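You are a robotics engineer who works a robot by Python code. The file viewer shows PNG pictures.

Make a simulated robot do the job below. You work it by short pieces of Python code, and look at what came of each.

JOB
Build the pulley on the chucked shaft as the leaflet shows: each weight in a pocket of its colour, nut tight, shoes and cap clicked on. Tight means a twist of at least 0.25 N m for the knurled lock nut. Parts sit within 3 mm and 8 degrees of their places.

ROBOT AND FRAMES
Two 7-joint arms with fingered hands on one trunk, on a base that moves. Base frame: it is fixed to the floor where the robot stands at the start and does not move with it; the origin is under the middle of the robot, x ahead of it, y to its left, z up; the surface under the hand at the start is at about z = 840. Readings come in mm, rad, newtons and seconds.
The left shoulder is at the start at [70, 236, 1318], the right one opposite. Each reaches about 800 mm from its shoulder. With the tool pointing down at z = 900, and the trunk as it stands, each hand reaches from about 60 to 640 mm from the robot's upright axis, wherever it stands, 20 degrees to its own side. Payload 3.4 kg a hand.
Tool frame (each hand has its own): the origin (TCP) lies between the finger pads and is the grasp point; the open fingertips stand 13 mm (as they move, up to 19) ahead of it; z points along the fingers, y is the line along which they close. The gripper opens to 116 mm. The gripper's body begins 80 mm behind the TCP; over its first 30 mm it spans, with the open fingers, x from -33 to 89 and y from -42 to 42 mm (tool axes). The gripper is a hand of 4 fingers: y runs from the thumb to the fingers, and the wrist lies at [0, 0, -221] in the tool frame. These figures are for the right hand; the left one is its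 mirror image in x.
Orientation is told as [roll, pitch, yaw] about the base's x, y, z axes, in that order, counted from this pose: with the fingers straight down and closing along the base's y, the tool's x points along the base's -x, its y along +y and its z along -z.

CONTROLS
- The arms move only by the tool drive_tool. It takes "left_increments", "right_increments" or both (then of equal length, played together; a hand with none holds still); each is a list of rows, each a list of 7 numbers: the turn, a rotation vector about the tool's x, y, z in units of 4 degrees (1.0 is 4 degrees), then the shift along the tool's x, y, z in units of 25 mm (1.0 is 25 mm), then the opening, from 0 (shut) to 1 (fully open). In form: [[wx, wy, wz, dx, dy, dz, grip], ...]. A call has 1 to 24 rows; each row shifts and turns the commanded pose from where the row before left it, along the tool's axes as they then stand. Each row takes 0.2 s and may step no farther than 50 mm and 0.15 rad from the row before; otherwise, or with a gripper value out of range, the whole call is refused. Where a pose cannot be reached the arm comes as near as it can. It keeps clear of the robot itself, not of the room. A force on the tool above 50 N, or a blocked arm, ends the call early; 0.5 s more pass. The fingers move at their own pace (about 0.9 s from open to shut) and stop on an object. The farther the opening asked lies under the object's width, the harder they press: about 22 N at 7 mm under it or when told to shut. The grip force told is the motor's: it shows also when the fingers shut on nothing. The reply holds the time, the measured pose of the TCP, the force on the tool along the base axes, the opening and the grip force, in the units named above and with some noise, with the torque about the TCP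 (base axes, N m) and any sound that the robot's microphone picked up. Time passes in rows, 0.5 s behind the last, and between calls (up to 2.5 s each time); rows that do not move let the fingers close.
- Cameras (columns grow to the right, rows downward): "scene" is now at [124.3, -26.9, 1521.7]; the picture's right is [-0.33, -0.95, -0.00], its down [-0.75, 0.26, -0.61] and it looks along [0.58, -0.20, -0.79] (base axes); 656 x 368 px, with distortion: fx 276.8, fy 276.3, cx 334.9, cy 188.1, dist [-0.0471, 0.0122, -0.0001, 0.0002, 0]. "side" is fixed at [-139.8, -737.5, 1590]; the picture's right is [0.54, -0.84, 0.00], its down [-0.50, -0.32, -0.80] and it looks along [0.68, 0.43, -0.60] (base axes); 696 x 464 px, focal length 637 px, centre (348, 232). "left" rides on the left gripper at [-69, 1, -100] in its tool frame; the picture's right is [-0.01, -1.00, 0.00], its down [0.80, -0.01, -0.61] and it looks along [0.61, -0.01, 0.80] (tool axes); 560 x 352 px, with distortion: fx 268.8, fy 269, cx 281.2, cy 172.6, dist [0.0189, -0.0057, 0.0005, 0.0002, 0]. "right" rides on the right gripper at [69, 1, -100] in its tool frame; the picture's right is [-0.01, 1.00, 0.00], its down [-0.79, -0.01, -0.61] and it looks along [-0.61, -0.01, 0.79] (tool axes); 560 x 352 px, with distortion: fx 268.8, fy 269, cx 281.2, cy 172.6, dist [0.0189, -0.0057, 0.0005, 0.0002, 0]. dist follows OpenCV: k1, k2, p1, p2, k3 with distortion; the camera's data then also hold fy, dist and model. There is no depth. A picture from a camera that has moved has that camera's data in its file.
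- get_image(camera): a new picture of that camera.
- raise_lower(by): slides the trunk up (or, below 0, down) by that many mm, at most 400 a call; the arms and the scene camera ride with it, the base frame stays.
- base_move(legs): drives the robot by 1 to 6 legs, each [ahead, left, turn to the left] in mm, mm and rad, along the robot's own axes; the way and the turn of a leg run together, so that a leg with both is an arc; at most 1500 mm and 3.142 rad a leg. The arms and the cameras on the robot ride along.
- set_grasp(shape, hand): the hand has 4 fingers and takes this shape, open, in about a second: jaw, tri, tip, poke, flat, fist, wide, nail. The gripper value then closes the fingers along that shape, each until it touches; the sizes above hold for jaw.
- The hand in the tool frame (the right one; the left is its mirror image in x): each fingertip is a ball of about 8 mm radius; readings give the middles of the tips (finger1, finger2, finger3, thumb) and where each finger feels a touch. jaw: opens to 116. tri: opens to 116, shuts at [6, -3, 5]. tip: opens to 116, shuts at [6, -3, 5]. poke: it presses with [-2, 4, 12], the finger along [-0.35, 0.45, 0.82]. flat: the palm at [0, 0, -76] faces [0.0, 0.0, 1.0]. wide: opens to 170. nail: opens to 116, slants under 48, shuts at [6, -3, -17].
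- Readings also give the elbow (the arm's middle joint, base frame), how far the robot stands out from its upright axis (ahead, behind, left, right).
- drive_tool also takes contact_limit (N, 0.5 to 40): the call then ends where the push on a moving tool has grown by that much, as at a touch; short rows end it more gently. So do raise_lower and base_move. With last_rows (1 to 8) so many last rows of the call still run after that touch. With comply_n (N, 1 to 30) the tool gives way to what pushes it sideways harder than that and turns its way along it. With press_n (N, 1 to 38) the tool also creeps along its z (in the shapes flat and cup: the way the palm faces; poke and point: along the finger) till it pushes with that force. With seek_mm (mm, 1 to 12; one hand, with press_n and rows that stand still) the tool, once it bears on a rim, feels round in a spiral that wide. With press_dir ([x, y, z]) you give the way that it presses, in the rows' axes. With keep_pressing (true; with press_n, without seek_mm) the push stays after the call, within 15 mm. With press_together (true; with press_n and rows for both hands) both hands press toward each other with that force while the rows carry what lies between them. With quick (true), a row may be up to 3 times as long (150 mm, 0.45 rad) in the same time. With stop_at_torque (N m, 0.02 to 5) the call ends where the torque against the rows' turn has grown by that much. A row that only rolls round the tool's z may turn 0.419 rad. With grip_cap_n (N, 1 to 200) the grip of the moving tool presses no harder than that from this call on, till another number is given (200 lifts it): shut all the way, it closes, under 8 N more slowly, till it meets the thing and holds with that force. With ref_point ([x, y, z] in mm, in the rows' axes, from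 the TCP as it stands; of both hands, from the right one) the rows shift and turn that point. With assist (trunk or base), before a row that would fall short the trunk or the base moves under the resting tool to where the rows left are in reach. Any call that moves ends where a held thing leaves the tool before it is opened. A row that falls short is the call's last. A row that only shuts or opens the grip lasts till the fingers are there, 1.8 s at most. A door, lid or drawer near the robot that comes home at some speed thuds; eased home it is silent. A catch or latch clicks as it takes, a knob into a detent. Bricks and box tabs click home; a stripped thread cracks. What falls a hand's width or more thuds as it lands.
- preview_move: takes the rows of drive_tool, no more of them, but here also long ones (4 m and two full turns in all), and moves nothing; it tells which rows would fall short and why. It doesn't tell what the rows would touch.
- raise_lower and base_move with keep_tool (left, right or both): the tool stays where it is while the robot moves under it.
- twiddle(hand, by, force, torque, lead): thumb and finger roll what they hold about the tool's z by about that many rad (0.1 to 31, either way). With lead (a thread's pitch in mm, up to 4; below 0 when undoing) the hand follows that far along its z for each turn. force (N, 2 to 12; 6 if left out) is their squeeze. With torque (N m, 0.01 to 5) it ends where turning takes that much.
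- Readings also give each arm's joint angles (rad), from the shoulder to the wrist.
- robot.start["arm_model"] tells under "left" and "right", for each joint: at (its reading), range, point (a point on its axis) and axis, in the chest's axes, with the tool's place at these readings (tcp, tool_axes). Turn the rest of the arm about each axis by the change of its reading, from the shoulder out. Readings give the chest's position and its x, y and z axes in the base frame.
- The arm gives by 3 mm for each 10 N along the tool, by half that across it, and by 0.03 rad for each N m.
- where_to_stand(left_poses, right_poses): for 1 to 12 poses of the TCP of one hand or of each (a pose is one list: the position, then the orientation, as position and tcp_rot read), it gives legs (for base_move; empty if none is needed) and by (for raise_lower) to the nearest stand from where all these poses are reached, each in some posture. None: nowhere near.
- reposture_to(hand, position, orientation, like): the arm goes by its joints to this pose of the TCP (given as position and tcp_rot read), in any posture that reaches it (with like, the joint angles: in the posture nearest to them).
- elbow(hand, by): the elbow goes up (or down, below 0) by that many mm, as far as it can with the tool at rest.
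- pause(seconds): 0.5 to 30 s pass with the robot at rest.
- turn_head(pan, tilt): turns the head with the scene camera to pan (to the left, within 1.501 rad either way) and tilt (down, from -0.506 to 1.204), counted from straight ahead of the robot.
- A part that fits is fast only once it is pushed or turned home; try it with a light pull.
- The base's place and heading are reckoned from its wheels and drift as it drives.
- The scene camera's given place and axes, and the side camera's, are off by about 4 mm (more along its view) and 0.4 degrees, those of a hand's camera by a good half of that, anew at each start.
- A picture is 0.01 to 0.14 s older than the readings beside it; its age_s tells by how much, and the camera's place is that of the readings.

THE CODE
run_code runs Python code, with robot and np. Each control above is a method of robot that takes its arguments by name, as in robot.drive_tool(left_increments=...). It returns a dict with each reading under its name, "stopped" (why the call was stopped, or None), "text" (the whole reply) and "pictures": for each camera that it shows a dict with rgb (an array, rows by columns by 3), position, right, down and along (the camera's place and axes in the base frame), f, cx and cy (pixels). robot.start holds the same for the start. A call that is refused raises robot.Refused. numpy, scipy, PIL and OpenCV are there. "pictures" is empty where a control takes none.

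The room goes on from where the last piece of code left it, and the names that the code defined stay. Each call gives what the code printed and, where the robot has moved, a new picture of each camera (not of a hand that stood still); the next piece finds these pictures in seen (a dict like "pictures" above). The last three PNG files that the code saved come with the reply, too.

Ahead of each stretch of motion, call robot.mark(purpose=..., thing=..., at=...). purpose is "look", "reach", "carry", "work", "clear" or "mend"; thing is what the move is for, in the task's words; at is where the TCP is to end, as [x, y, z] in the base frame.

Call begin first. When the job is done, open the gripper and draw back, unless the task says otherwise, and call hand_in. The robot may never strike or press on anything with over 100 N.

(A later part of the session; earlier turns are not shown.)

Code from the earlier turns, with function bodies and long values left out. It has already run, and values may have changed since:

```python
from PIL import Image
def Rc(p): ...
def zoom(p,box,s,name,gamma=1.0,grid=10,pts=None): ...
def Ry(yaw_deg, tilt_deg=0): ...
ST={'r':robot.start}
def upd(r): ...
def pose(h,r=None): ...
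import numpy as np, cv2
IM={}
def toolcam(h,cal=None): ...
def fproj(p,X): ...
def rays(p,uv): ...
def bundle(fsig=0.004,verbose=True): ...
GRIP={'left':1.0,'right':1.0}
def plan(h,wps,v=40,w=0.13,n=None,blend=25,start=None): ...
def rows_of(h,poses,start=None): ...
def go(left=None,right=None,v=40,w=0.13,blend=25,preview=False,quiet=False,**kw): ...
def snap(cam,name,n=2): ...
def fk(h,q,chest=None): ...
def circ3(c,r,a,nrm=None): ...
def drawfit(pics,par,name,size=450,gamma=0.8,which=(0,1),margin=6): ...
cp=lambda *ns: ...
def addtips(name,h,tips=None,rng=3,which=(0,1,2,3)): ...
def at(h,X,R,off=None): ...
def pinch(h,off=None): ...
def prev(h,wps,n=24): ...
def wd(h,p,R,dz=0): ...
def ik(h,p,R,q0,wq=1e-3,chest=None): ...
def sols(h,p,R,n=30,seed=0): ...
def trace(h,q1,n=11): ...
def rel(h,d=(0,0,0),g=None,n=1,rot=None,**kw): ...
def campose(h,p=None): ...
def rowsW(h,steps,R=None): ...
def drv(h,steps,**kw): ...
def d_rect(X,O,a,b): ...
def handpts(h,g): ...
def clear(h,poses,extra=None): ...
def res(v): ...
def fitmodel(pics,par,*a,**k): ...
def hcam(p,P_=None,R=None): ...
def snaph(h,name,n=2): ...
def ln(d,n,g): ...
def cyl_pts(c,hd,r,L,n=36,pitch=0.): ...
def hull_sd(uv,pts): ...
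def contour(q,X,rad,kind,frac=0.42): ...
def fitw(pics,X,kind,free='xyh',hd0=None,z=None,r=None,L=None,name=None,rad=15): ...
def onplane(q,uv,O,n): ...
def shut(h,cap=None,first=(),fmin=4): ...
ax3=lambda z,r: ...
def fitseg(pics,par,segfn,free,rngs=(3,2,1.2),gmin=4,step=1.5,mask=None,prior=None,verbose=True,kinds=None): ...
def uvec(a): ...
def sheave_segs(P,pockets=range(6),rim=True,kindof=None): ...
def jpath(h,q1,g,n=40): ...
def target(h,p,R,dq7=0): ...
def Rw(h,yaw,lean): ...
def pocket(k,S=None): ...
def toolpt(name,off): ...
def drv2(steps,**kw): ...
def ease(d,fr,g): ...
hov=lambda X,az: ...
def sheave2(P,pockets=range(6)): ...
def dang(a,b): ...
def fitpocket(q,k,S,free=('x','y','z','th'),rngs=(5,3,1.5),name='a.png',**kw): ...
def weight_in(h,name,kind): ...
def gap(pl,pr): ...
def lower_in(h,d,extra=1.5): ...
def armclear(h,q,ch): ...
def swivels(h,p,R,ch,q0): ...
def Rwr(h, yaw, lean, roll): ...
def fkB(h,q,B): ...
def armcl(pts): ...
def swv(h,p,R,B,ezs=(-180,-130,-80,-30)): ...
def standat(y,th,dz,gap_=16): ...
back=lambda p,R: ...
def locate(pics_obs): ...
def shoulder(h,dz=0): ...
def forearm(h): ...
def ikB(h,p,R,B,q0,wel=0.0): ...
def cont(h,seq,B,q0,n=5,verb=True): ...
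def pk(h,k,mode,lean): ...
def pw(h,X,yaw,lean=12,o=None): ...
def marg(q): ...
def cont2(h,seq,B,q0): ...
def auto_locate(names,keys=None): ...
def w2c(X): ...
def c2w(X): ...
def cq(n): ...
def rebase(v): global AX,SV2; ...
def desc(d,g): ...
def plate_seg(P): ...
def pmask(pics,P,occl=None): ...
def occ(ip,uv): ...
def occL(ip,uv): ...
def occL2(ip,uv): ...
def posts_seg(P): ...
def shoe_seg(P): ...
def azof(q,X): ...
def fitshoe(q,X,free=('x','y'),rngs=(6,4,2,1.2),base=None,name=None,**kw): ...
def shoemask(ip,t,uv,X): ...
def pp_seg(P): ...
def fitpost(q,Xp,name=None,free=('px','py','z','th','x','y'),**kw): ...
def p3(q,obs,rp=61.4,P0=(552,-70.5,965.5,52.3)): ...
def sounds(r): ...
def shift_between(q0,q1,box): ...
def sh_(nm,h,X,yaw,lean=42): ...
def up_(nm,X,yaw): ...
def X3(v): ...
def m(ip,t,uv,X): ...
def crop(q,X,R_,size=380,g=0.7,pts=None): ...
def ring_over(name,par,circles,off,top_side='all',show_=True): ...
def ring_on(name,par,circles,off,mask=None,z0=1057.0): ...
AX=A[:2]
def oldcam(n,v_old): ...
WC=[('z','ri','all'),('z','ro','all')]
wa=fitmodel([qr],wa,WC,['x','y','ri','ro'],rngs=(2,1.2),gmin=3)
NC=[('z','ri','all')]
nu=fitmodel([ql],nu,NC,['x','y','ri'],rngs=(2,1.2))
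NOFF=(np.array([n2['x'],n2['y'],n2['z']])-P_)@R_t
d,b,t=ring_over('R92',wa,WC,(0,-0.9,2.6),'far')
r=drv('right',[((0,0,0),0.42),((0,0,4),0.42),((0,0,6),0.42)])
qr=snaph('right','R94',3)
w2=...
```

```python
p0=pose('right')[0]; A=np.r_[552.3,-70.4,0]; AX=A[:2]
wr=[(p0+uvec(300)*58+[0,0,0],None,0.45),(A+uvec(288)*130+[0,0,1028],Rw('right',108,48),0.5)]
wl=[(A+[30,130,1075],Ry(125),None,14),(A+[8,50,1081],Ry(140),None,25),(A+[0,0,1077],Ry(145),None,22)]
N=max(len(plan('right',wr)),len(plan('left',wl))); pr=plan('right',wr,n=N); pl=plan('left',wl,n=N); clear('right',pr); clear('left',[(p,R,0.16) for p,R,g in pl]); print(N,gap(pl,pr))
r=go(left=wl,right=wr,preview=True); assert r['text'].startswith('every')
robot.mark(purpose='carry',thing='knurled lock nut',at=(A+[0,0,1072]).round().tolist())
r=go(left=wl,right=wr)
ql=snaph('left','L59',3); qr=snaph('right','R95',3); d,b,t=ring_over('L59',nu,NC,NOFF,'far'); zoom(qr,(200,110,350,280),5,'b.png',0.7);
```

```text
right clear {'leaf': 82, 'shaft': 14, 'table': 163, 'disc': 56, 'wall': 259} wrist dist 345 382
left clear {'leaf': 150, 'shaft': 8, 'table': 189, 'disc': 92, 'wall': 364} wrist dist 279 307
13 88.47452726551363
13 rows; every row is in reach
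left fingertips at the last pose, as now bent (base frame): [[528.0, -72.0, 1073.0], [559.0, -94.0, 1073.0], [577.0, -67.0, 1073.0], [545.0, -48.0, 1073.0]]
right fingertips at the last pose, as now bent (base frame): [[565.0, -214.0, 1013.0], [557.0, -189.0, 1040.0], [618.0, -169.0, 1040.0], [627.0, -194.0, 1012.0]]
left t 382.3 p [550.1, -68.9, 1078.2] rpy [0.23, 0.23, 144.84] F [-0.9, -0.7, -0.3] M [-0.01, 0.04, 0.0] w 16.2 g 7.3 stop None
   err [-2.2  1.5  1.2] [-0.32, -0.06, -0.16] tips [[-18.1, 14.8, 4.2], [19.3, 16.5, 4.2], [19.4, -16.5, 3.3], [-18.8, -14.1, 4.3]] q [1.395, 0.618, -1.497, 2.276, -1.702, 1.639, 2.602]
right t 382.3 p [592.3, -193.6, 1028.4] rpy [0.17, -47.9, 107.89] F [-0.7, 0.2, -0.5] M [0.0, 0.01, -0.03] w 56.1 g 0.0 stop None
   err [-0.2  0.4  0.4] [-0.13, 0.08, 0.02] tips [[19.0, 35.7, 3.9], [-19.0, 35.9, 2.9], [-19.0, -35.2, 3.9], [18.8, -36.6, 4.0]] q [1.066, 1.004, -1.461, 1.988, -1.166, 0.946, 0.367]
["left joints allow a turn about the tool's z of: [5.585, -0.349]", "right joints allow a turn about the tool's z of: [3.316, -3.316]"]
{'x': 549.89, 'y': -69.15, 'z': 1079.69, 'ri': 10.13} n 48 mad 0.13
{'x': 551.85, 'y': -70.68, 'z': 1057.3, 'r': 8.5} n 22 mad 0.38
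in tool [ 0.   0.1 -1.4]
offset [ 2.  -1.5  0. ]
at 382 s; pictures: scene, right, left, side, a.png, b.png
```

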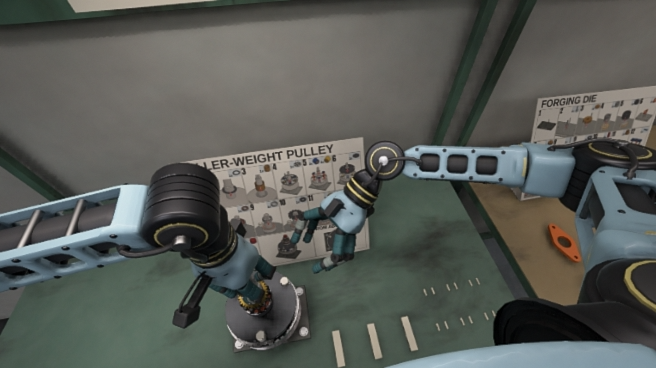

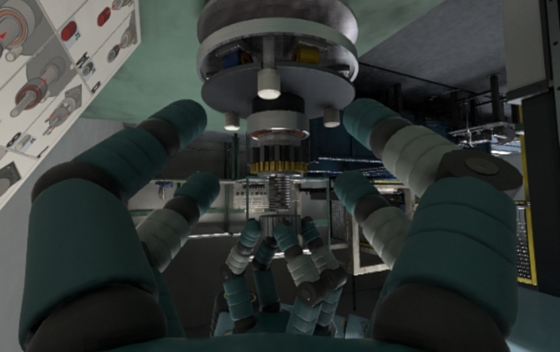

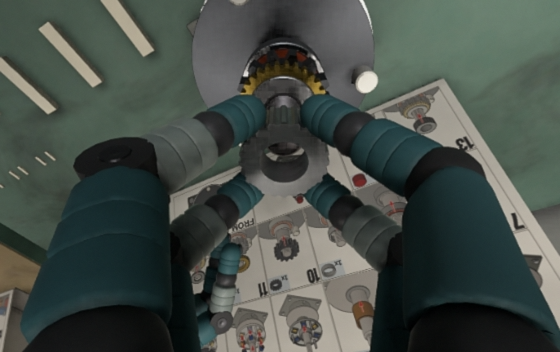

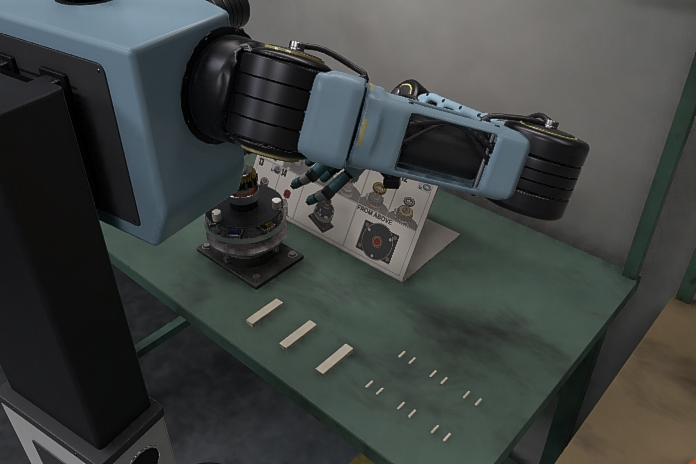

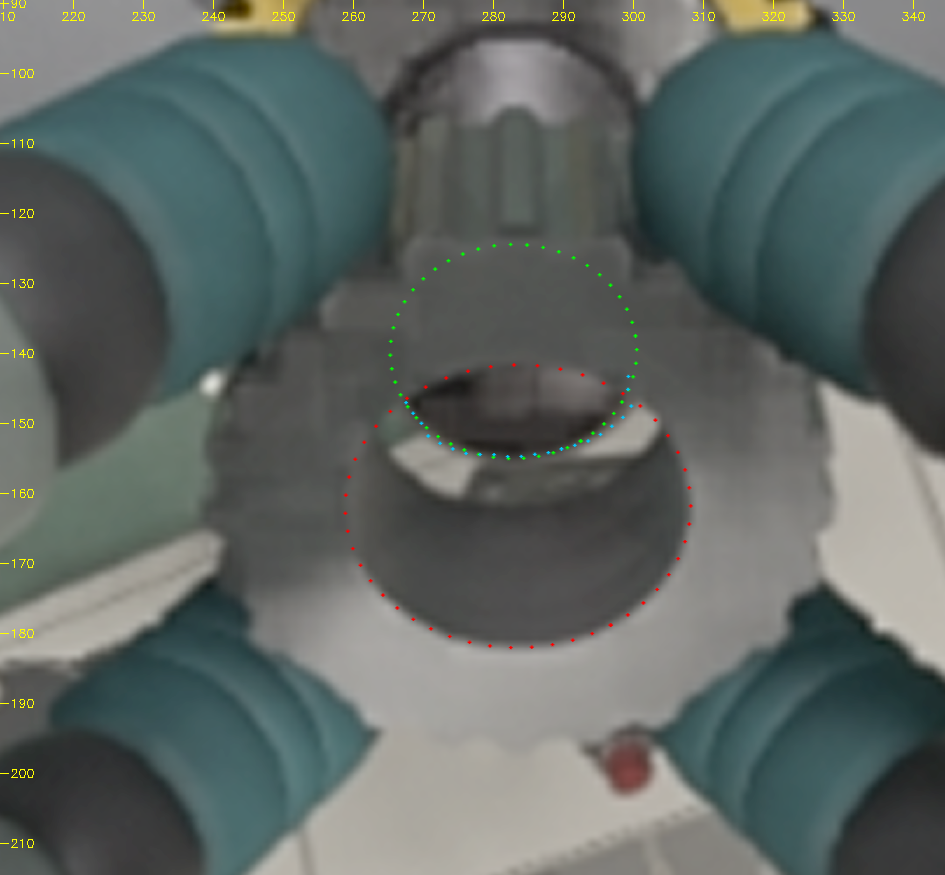

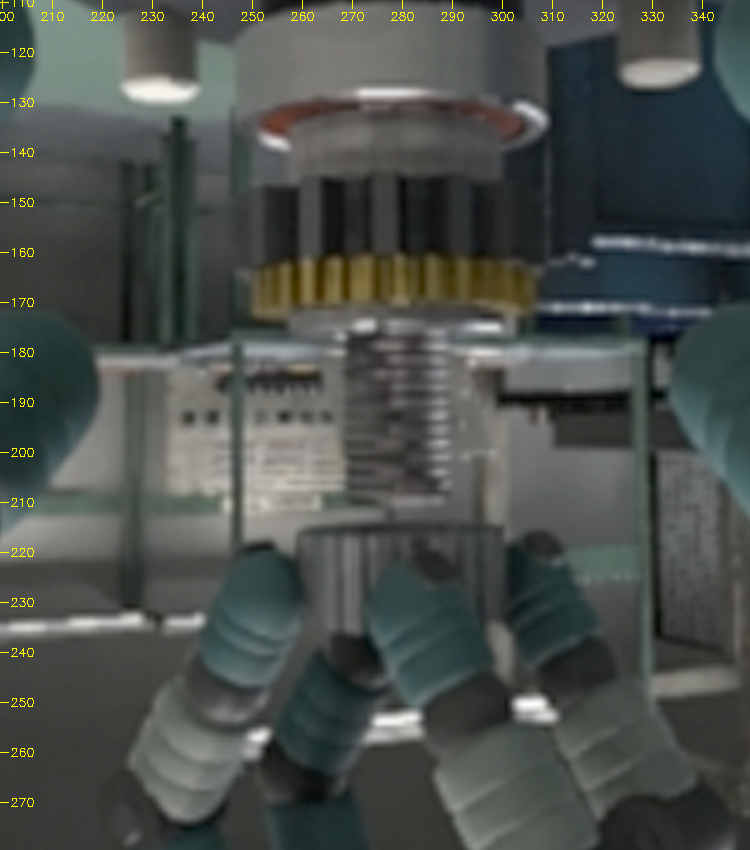

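```python
q42=hcam(IM['L42']); n_=uvec(112.6)
zz=[onplane(q42,[(295,v)],np.array([552.3,-71.4,0])+n_*10,n_)[0][2] for v in(209,216.3,224,232,240,248.7,257.7,267,276.7)]; print(np.round(np.diff(zz),2))
p0=pose('left')[0]
r=drv('left',[((1.4,-1.1,-1.5),0)]+ln((0,0,-12),6,0),contact_limit=3,grip_cap_n=10); sounds(r); print(pose('left')[0]-p0)
ql=snaph('left','L60',2); qr=snaph('right','R96',2); Image.fromarray(np.hstack([zoom(ql,(220,90,350,220),6,None,0.7),zoom(qr,(230,150,330,250),7.8,None,0.7)])).save('a.png')
```

```text
[2.7 2.7 2.6 2.5 2.5 2.5 2.4 2.3]
left t 384.0 p [552.2, -70.6, 1070.0] rpy [0.23, 0.11, 144.84] F [-2.4, 1.2, -1.6] M [0.0, 0.02, -0.01] w 16.4 g 10.2 stop stopped in row 6 (left hand): the force on the tool changed by as much as was asked; the commanded pose now lies on the row's line, as far along as the tool got
   tips [[-19.4, 13.7, 4.1], [19.3, 16.5, 4.2], [19.1, -16.4, 4.7], [-18.3, -12.7, 3.8]] [] [[-14.1, 12.0, 3.6], [13.7, 12.9, 4.1], [14.4, -12.0, 3.6], [-14.7, -10.0, 3.9]]
[] {}
[ 2.1 -1.7 -8.2]
at 384 s; pictures: scene, left, side, a.png
```

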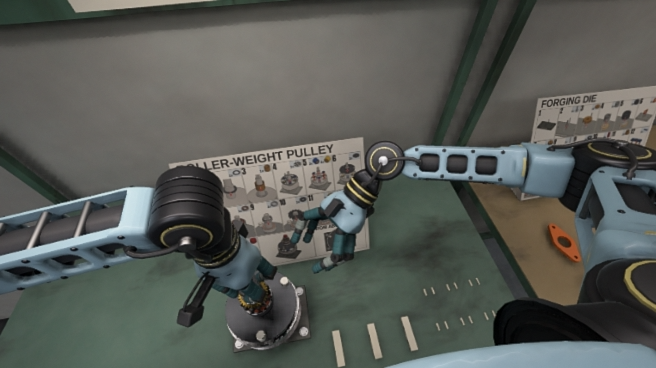

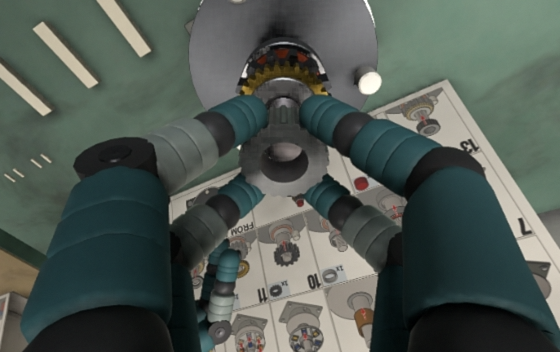

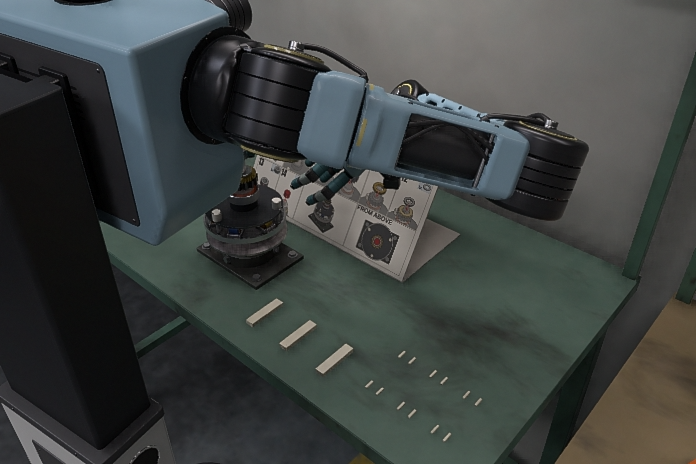

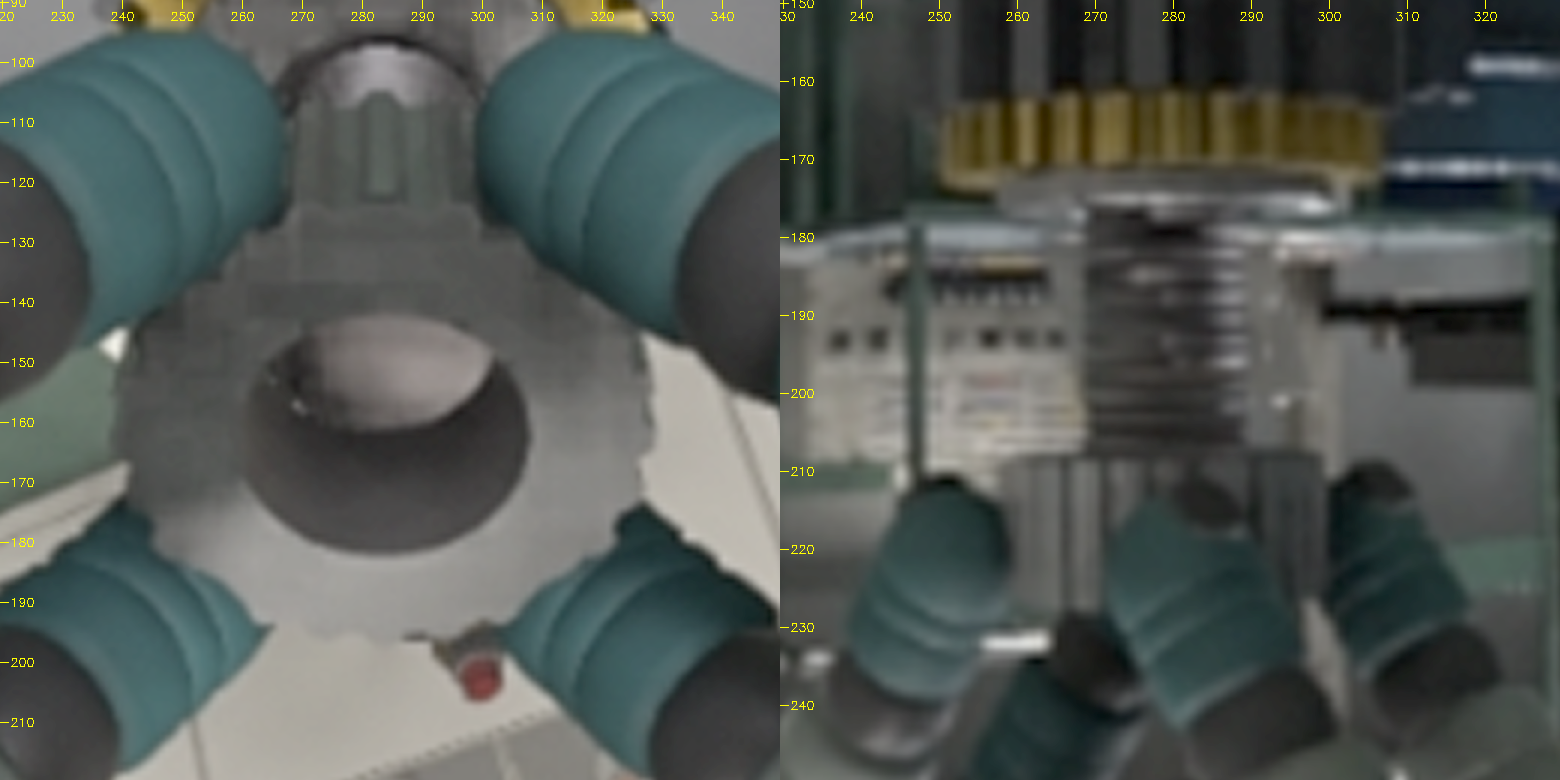

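```python
U=np.radians(4)
def rollrows(total,g,dz=0.0,n=None,first_d=None):
    n=n or int(np.ceil(abs(total)/0.41))+1; w=np.ones(n); w[0]=0.55; w[-1]=0.5; w=w/w.sum()
    return [[0,0,float(total*x/U),0,0,float(dz*x/25),float(g)] for x in w]
def rep(r,h='left'):
    print('t',r['clock'],'p',r[h+'_position'],'yaw %.0f'%np.degrees(r[h+'_tcp_rot'][2]),'j7',r[h+'_joint angles'][6],'F',r[h+'_wrist_force'],'M',r[h+'_moment'],'w',r[h+'_width'],'g',r[h+'_grasp_force'],r['stopped'],[l for l in r['text'].split('\n') if 'heard' in l or 'allow' in l or 'short' in l])
robot.mark(purpose='work',thing='knurled lock nut',at=[552,-70,1040])
Rl=pose('left')[1]; d=Rl.T@np.array([-0.7,0.4,0])/25
rows=[[0,0,0,*map(float,d),0]]+rollrows(5.3,0)
r=upd(robot.drive_tool(left_increments=rows,press_n=3,stop_at_torque=0.2)); rep(r); print(r['text'])
qr=snaph('right','R97',2); zoom(qr,(230,150,330,250),7.8,'a.png',0.7);
```

```text
t 387.7 p [552.5, -72.0, 1058.9] yaw -159 j7 -2.688 F [-0.8, 0.2, -0.7] M [-0.03, 0.02, -0.02] w 16.7 g 9.9 None ["left joints allow a turn about the tool's z of: [0.175, -5.76]"]
clock: 387.7
left_position: [552.5, -72.0, 1058.9]
left_tcp_rot: [0.004, 0.003, -2.769]
left_wrist_force: [-0.8, 0.2, -0.7]
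left_moment: [-0.03, 0.02, -0.02]
left_width: 16.7
left_grasp_force: 9.9
left_shape: tip
left_fingertips: [[-19.4, 13.7, 4.1], [19.3, 16.5, 4.2], [19.7, -16.0, 3.9], [-18.3, -12.7, 3.8]]
left_touch: [[-14.0, 11.4, 4.8], [14.0, 12.8, 4.0], [15.3, -11.8, 3.3], [-14.2, -9.9, 3.7]]
left_joint angles: [1.511, 0.611, -1.665, 2.258, -1.695, 1.499, -2.688]
left_elbow: [546.4, 235.3, 1305.1]
right_position: [592.2, -193.8, 1028.4]
right_tcp_rot: [0.003, -0.836, 1.883]
right_wrist_force: [-0.4, 0.6, 0.3]
right_moment: [-0.01, 0.0, 0.0]
right_width: 56.1
right_grasp_force: 0.0
right_shape: jaw
right_fingertips: [[19.0, 35.7, 3.9], [-19.0, 35.9, 2.9], [-19.0, -35.2, 3.9], [18.8, -36.6, 4.0]]
right_joint angles: [1.066, 1.004, -1.459, 1.988, -1.166, 0.946, 0.367]
right_elbow: [459.8, -586.5, 1243.5]
left joints allow a turn about the tool's z of: [0.175, -5.76]
trunk travel left (down, up): [-829.0, 111.0]
robot x, y, heading: [237.3, -135.7, 0.005]
stands out: [462.0, 263.0, 430.0, 518.0]
chest position: [239.0, -137.1, 1321.6]
chest axes: [[1.0, 0.0038, -0.0022], [-0.0038, 1.0, 0.0006], [0.0022, -0.0006, 1.0]]
head pan, tilt: [-0.332, 0.911]
at 388 s; pictures: scene, left, side, a.png
```

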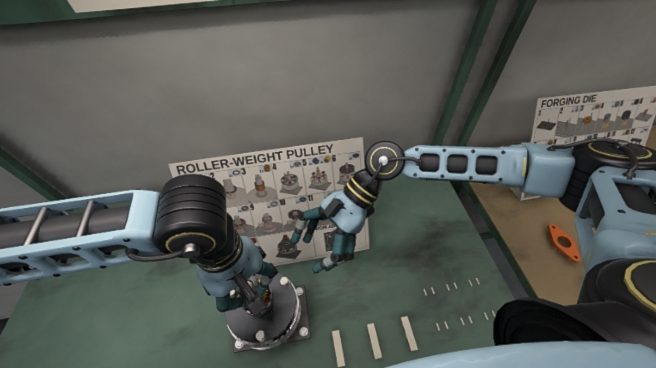

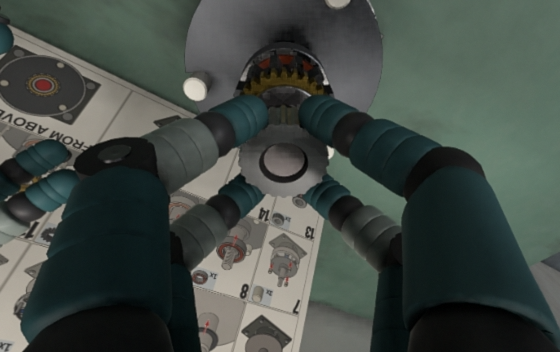

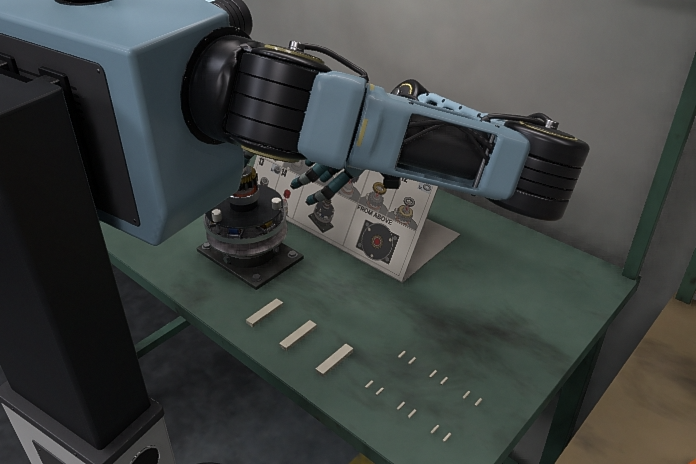

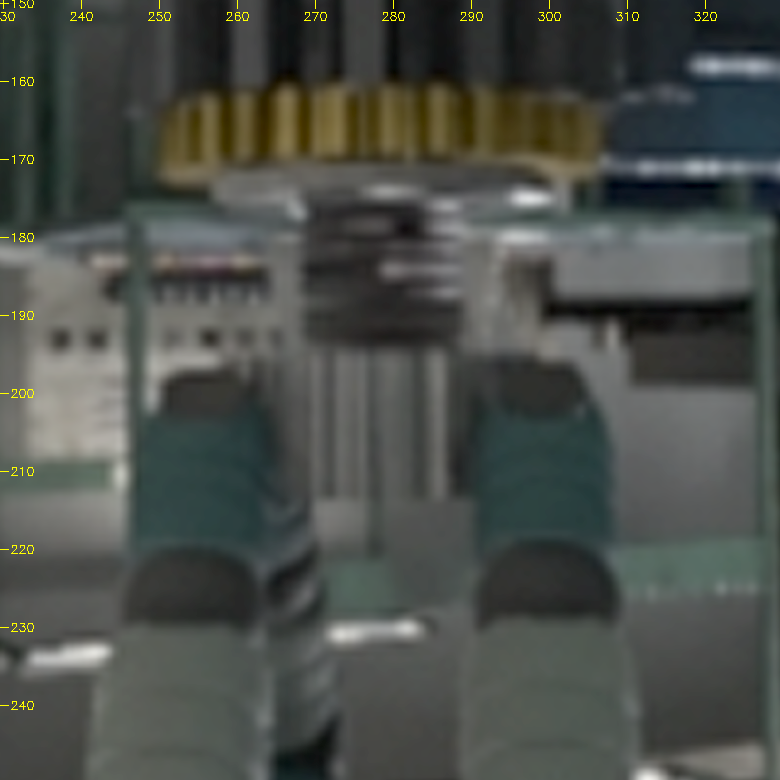

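```python
p0=pose('left')[0]
r=drv('left',ln((0,0,-20),8,0),contact_limit=3.5); sounds(r); print(pose('left')[0]-p0)
qr=snaph('right','R98',2); zoom(qr,(230,150,330,250),7.8,'a.png',0.7);
```

```text
left t 389.3 p [551.7, -71.0, 1050.9] rpy [0.11, 0.06, -158.54] F [-1.4, 0.7, -1.3] M [0.01, 0.07, -0.02] w 17.0 g 9.6 stop stopped in row 6 (left hand): the force on the tool changed by as much as was asked; the commanded pose now lies on the row's line, as far along as the tool got
   tips [[-19.4, 13.7, 4.1], [19.6, 16.2, 2.6], [19.7, -16.0, 3.9], [-18.3, -12.7, 3.8]] [] [[-14.1, 11.6, 3.8], [14.2, 12.7, 3.2], [15.3, -11.6, 3.0], [-15.2, -11.1, 4.0]]
[] {}
[-0.8  1.  -8. ]
at 389 s; pictures: scene, left, side, a.png
```

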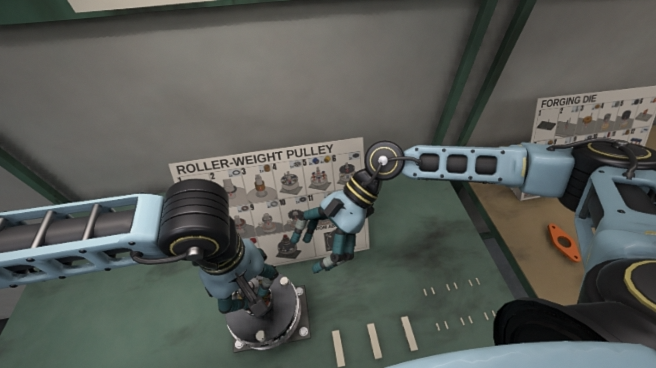

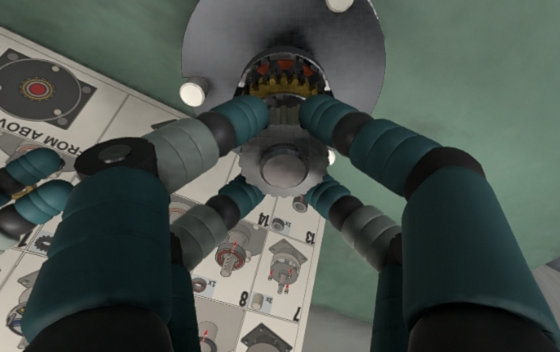

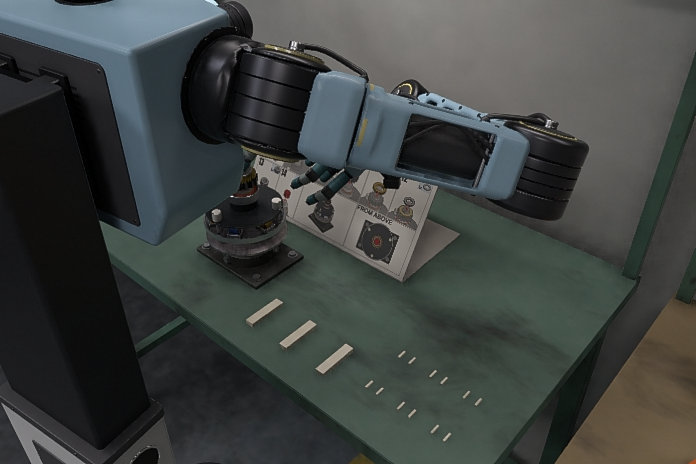

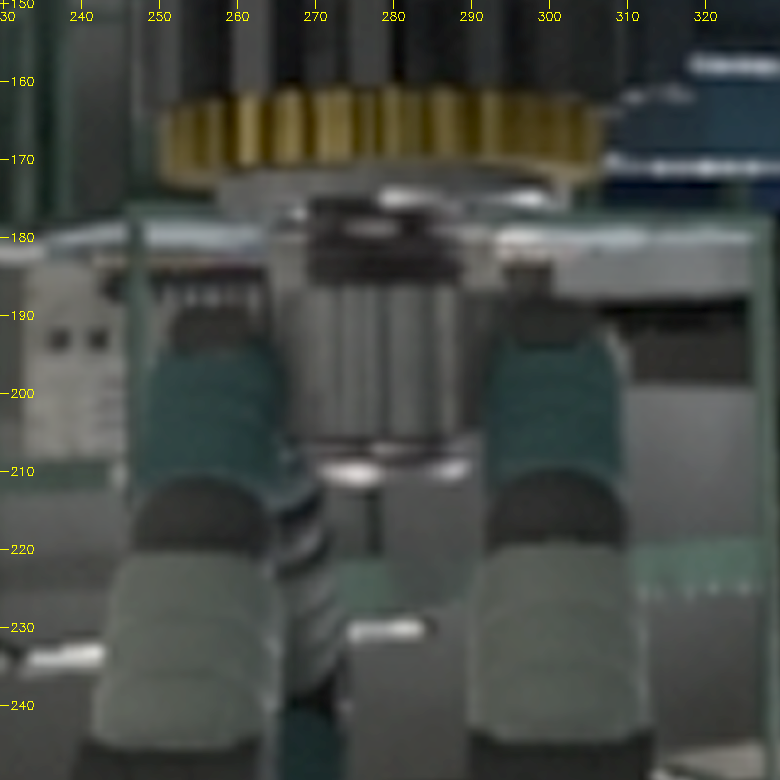

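```python
rep(ST['r'])
robot.mark(purpose='work',thing='knurled lock nut',at=[552,-70,1040])
rows=[[0,0,0,0,0,0,0.34]]+rollrows(-5.4,0.34)
r=upd(robot.drive_tool(left_increments=rows)); GRIP['left']=0.34; rep(r)
ql=snaph('left','L61',3); qr=snaph('right','R99',3)
def nutfit(name,zt=0.0):
    q=hcam(IM[name]); c=toolpt(name,(0,0,0))
    t=fitmodel([q],dict(x=c[0],y=c[1],z=1058.0,r=8.5),[('z','r','all')],['x','y','z'],rngs=(6,3,1.5,1.2),prior=dict(z=0.5),gmin=2)
    P_,R_t=IM[name]['tool']; print('shaft top in tool',(np.array([t['x'],t['y'],t['z']])-P_)@R_t); return t
t=nutfit('L61')
Image.fromarray(np.hstack([zoom(ql,(220,90,350,220),6,None,0.7,pts=t['_draw'][0]),zoom(qr,(230,150,330,250),7.8,None,0.7)])).save('a.png')
```

```text
t 389.3 p [551.7, -71.0, 1050.9] yaw -159 j7 -2.684 F [-1.4, 0.7, -1.3] M [0.01, 0.07, -0.02] w 17.0 g 9.6 stopped in row 6 (left hand): the force on the tool changed by as much as was asked; the commanded pose now lies on the row's line, as far along as the tool got ["left joints allow a turn about the tool's z of: [0.175, -5.76]"]
t 393.8 p [552.0, -70.8, 1051.4] yaw 151 j7 2.656 F [-0.7, -0.5, -0.1] M [0.01, 0.01, 0.04] w 40.7 g 0.0 None ["left joints allow a turn about the tool's z of: [5.585, -0.349]"]
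{'x': 551.4, 'y': -69.98, 'z': 1060.05, 'r': 8.5} n 48 mad 0.25
shaft top in tool [-0.9 -0.2 -7.7]
at 394 s; pictures: scene, left, side, a.png
```

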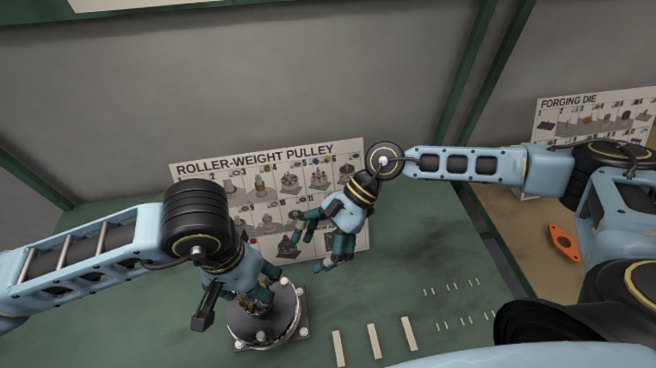

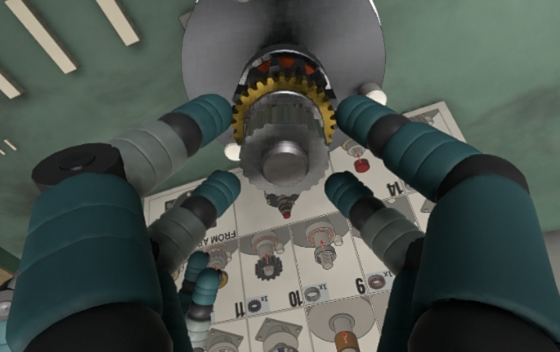

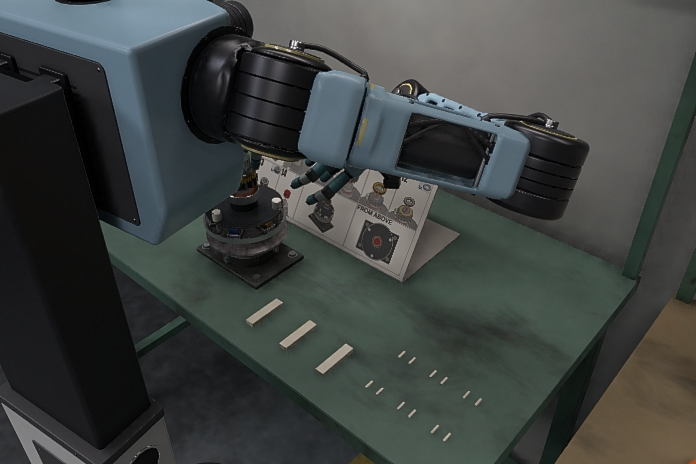

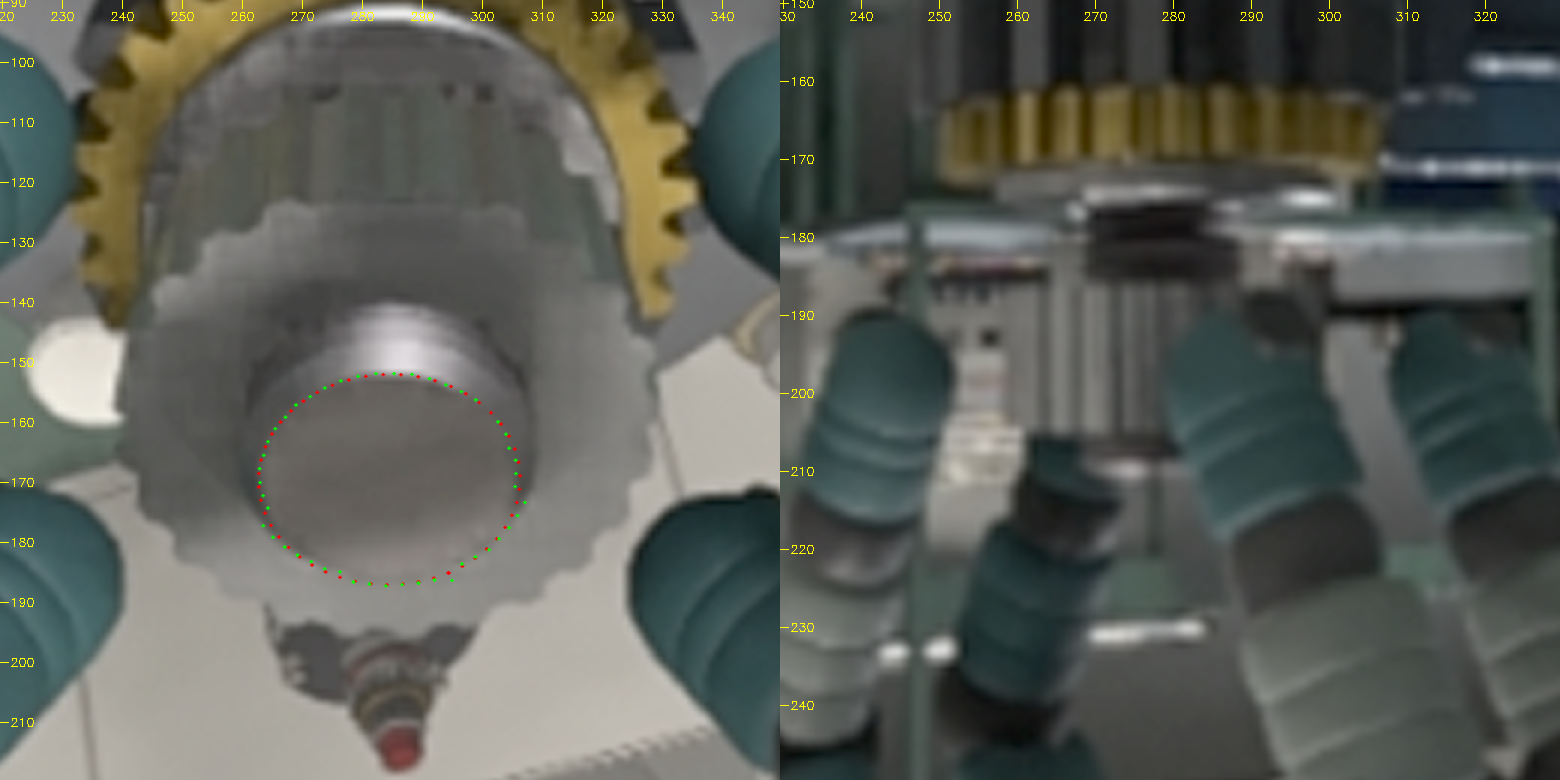

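```python
def stroke(total=5.4,tq=0.2,cap=12,press=3):
    r=upd(robot.drive_tool(left_increments=[[0,0,0,0,0,0,0.0]],grip_cap_n=cap)); GRIP['left']=0.0
    z0=r['left_position'][2]; j0=r['left_joint angles'][6]; print('grip',r['left_grasp_force'],r['left_wrist_force'])
    r=upd(robot.drive_tool(left_increments=rollrows(total,0),press_n=press,stop_at_torque=tq)); rep(r)
    print('   turned %.2f rad, dz %.1f'%(j0-r['left_joint angles'][6],r['left_position'][2]-z0)); return r
r=stroke()
qr=snaph('right','R100',3); zoom(qr,(230,150,330,250),7.8,'a.png',0.7);
```

```text
grip 9.6 [0.8, 0.7, 0.2]
t 399.1 p [552.3, -70.7, 1047.2] yaw -159 j7 -2.695 F [-0.2, 0.8, 0.5] M [0.0, 0.01, 0.02] w 17.8 g 12.2 None ["left joints allow a turn about the tool's z of: [0.175, -5.76]"]
   turned 5.35 rad, dz -3.5
at 399 s; pictures: scene, left, side, a.png
```

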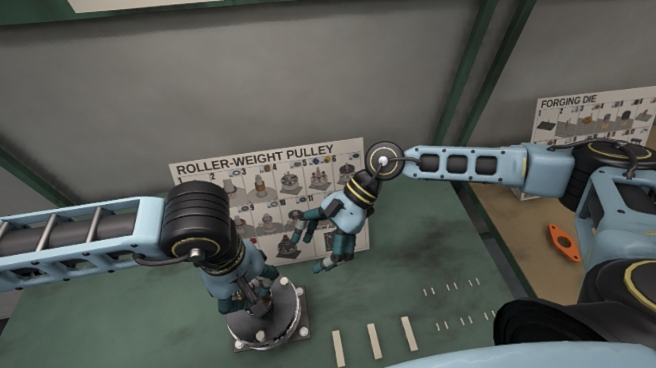

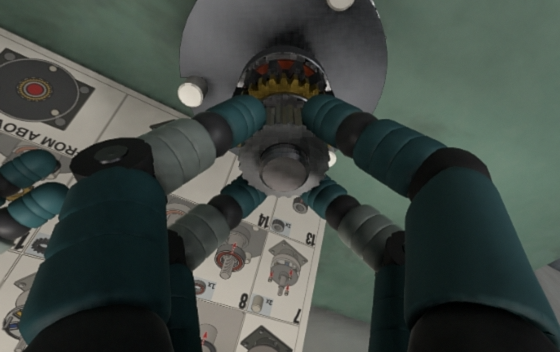

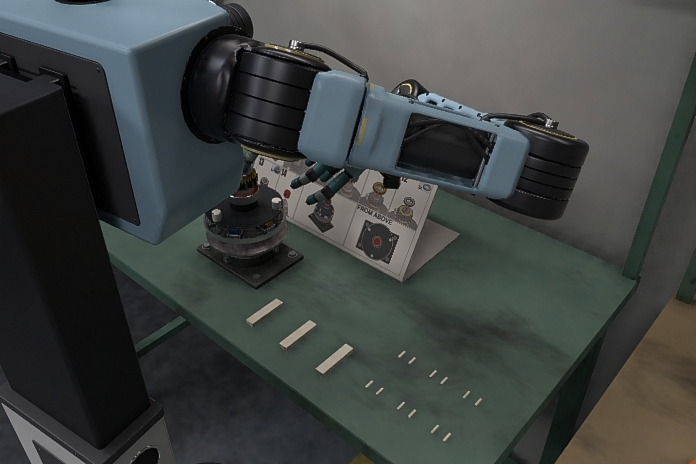

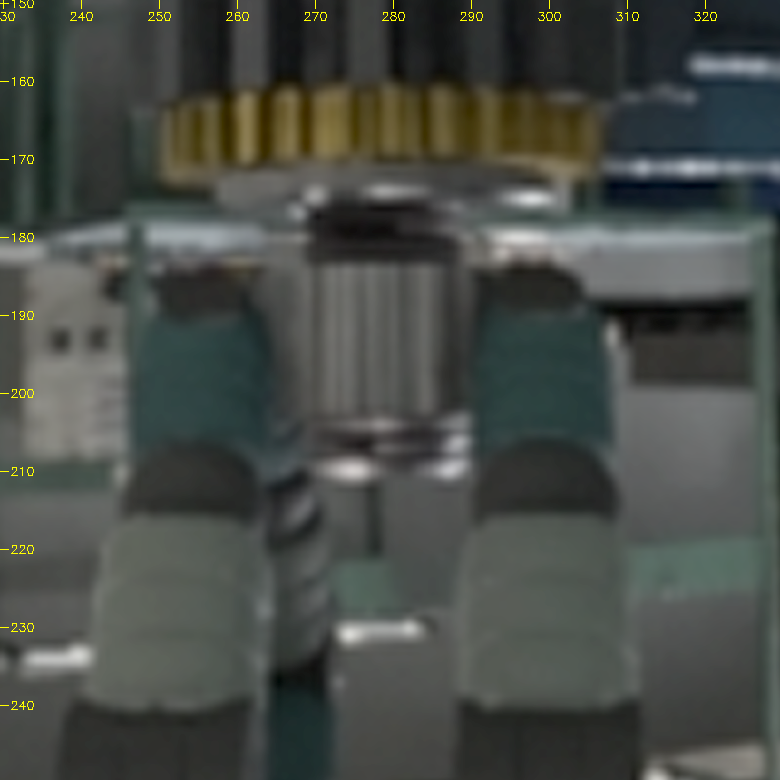

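```python
def unwind(up=1.3,to=2.66):
    j=ST['r']['left_joint angles'][6]
    rows=[[0,0,0,0,0,0,0.34],[0,0,0,0,0,-up/25,0.34]]+rollrows(-(to-j)*1.01,0.34)
    r=upd(robot.drive_tool(left_increments=rows)); GRIP['left']=0.34; rep(r); return r
ims=[]
for i in range(2):
    unwind(); r=stroke()
    qr=snaph('right','R10%d'%(i+1),3); ims.append(zoom(qr,(235,155,325,235),8,None,0.7))
    if r['stopped']: break
Image.fromarray(np.hstack(ims)).save('a.png')
```

```text
t 403.9 p [551.5, -71.8, 1048.8] yaw 151 j7 2.644 F [-0.1, 0.4, 0.0] M [-0.01, 0.01, -0.01] w 38.8 g 0.0 None ["left joints allow a turn about the tool's z of: [5.585, -0.349]"]
grip 12.0 [1.3, -0.8, 0.3]
t 409.0 p [553.5, -70.4, 1045.7] yaw -158 j7 -2.686 F [2.2, -1.5, 1.3] M [-0.02, -0.03, 0.07] w 17.1 g 12.3 None ["left joints allow a turn about the tool's z of: [0.349, -5.76]"]
   turned 5.33 rad, dz -2.6
t 413.9 p [552.1, -70.5, 1045.9] yaw 151 j7 2.651 F [0.2, 0.0, 0.5] M [0.01, 0.0, 0.0] w 41.4 g 0.1 None ["left joints allow a turn about the tool's z of: [5.585, -0.349]"]
grip 8.1 [0.1, -0.3, 0.0]
t 419.1 p [552.9, -70.7, 1041.8] yaw -159 j7 -2.688 F [1.7, -2.6, 0.7] M [-0.04, -0.03, 0.06] w 20.7 g 12.2 None ["left joints allow a turn about the tool's z of: [0.349, -5.76]"]
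   turned 5.34 rad, dz -3.7
at 419 s; pictures: scene, left, side, a.png
```

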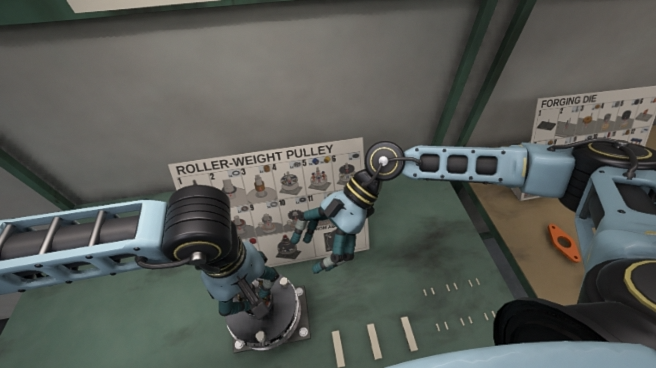

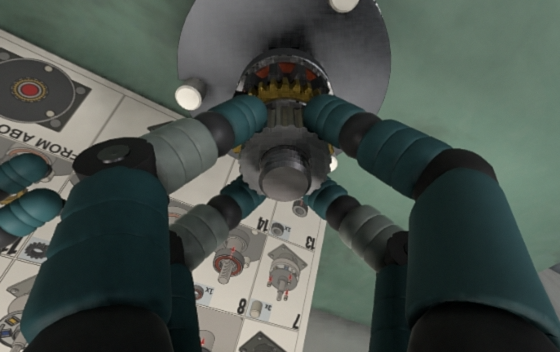

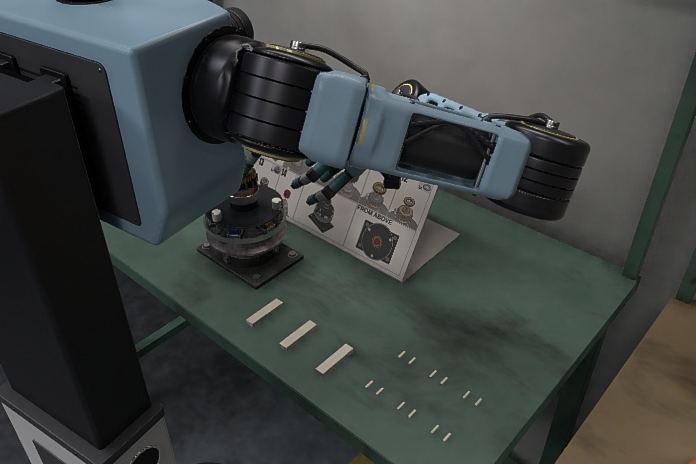

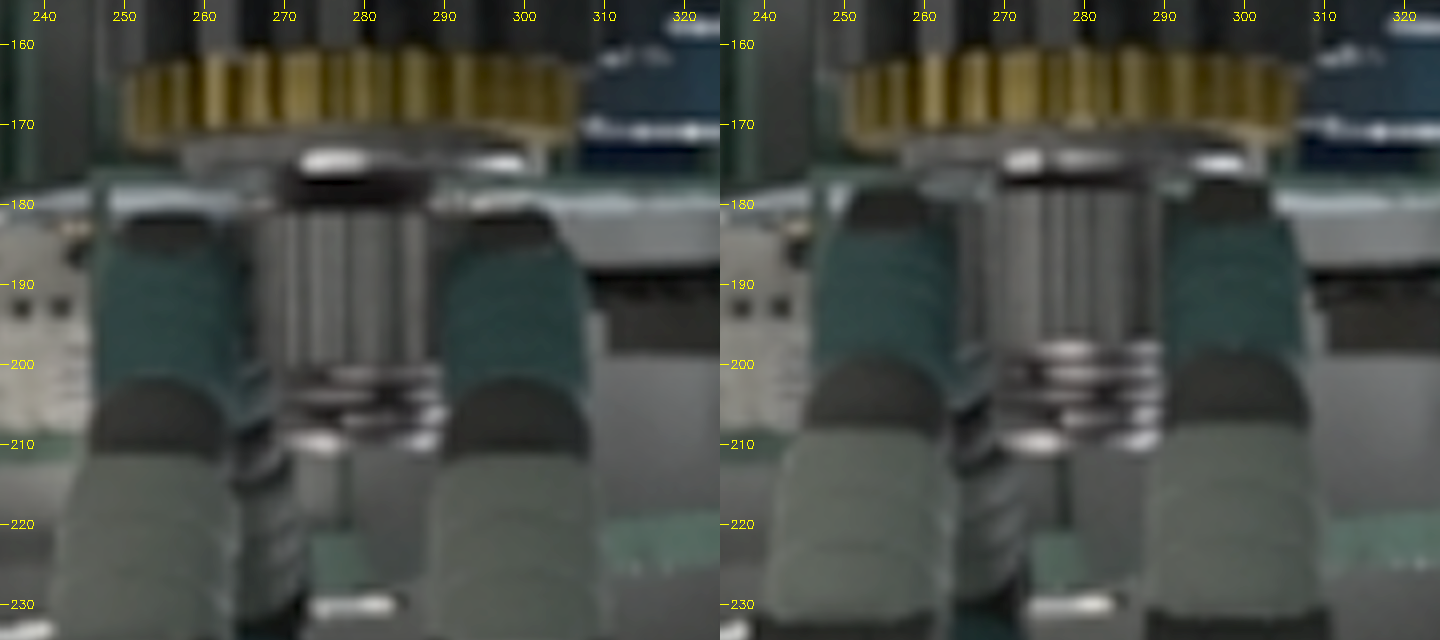

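```python
unwind(up=1.6); r=stroke(tq=0.15)
qr=snaph('right','R103',3); zoom(qr,(235,155,325,235),9,'a.png',0.7);
```

```text
t 423.7 p [552.4, -69.7, 1043.4] yaw 152 j7 2.634 F [0.4, -0.4, -0.8] M [-0.01, 0.0, -0.02] w 39.5 g 0.2 None ["left joints allow a turn about the tool's z of: [5.585, -0.349]"]
grip 8.6 [0.0, -0.4, 0.9]
t 429.0 p [552.1, -70.3, 1039.2] yaw -158 j7 -2.686 F [2.3, -1.3, 3.9] M [-0.05, 0.0, 0.04] w 15.2 g 12.1 None ["left joints allow a turn about the tool's z of: [0.349, -5.76]"]
   turned 5.32 rad, dz -2.7
at 429 s; pictures: scene, left, side, a.png
```

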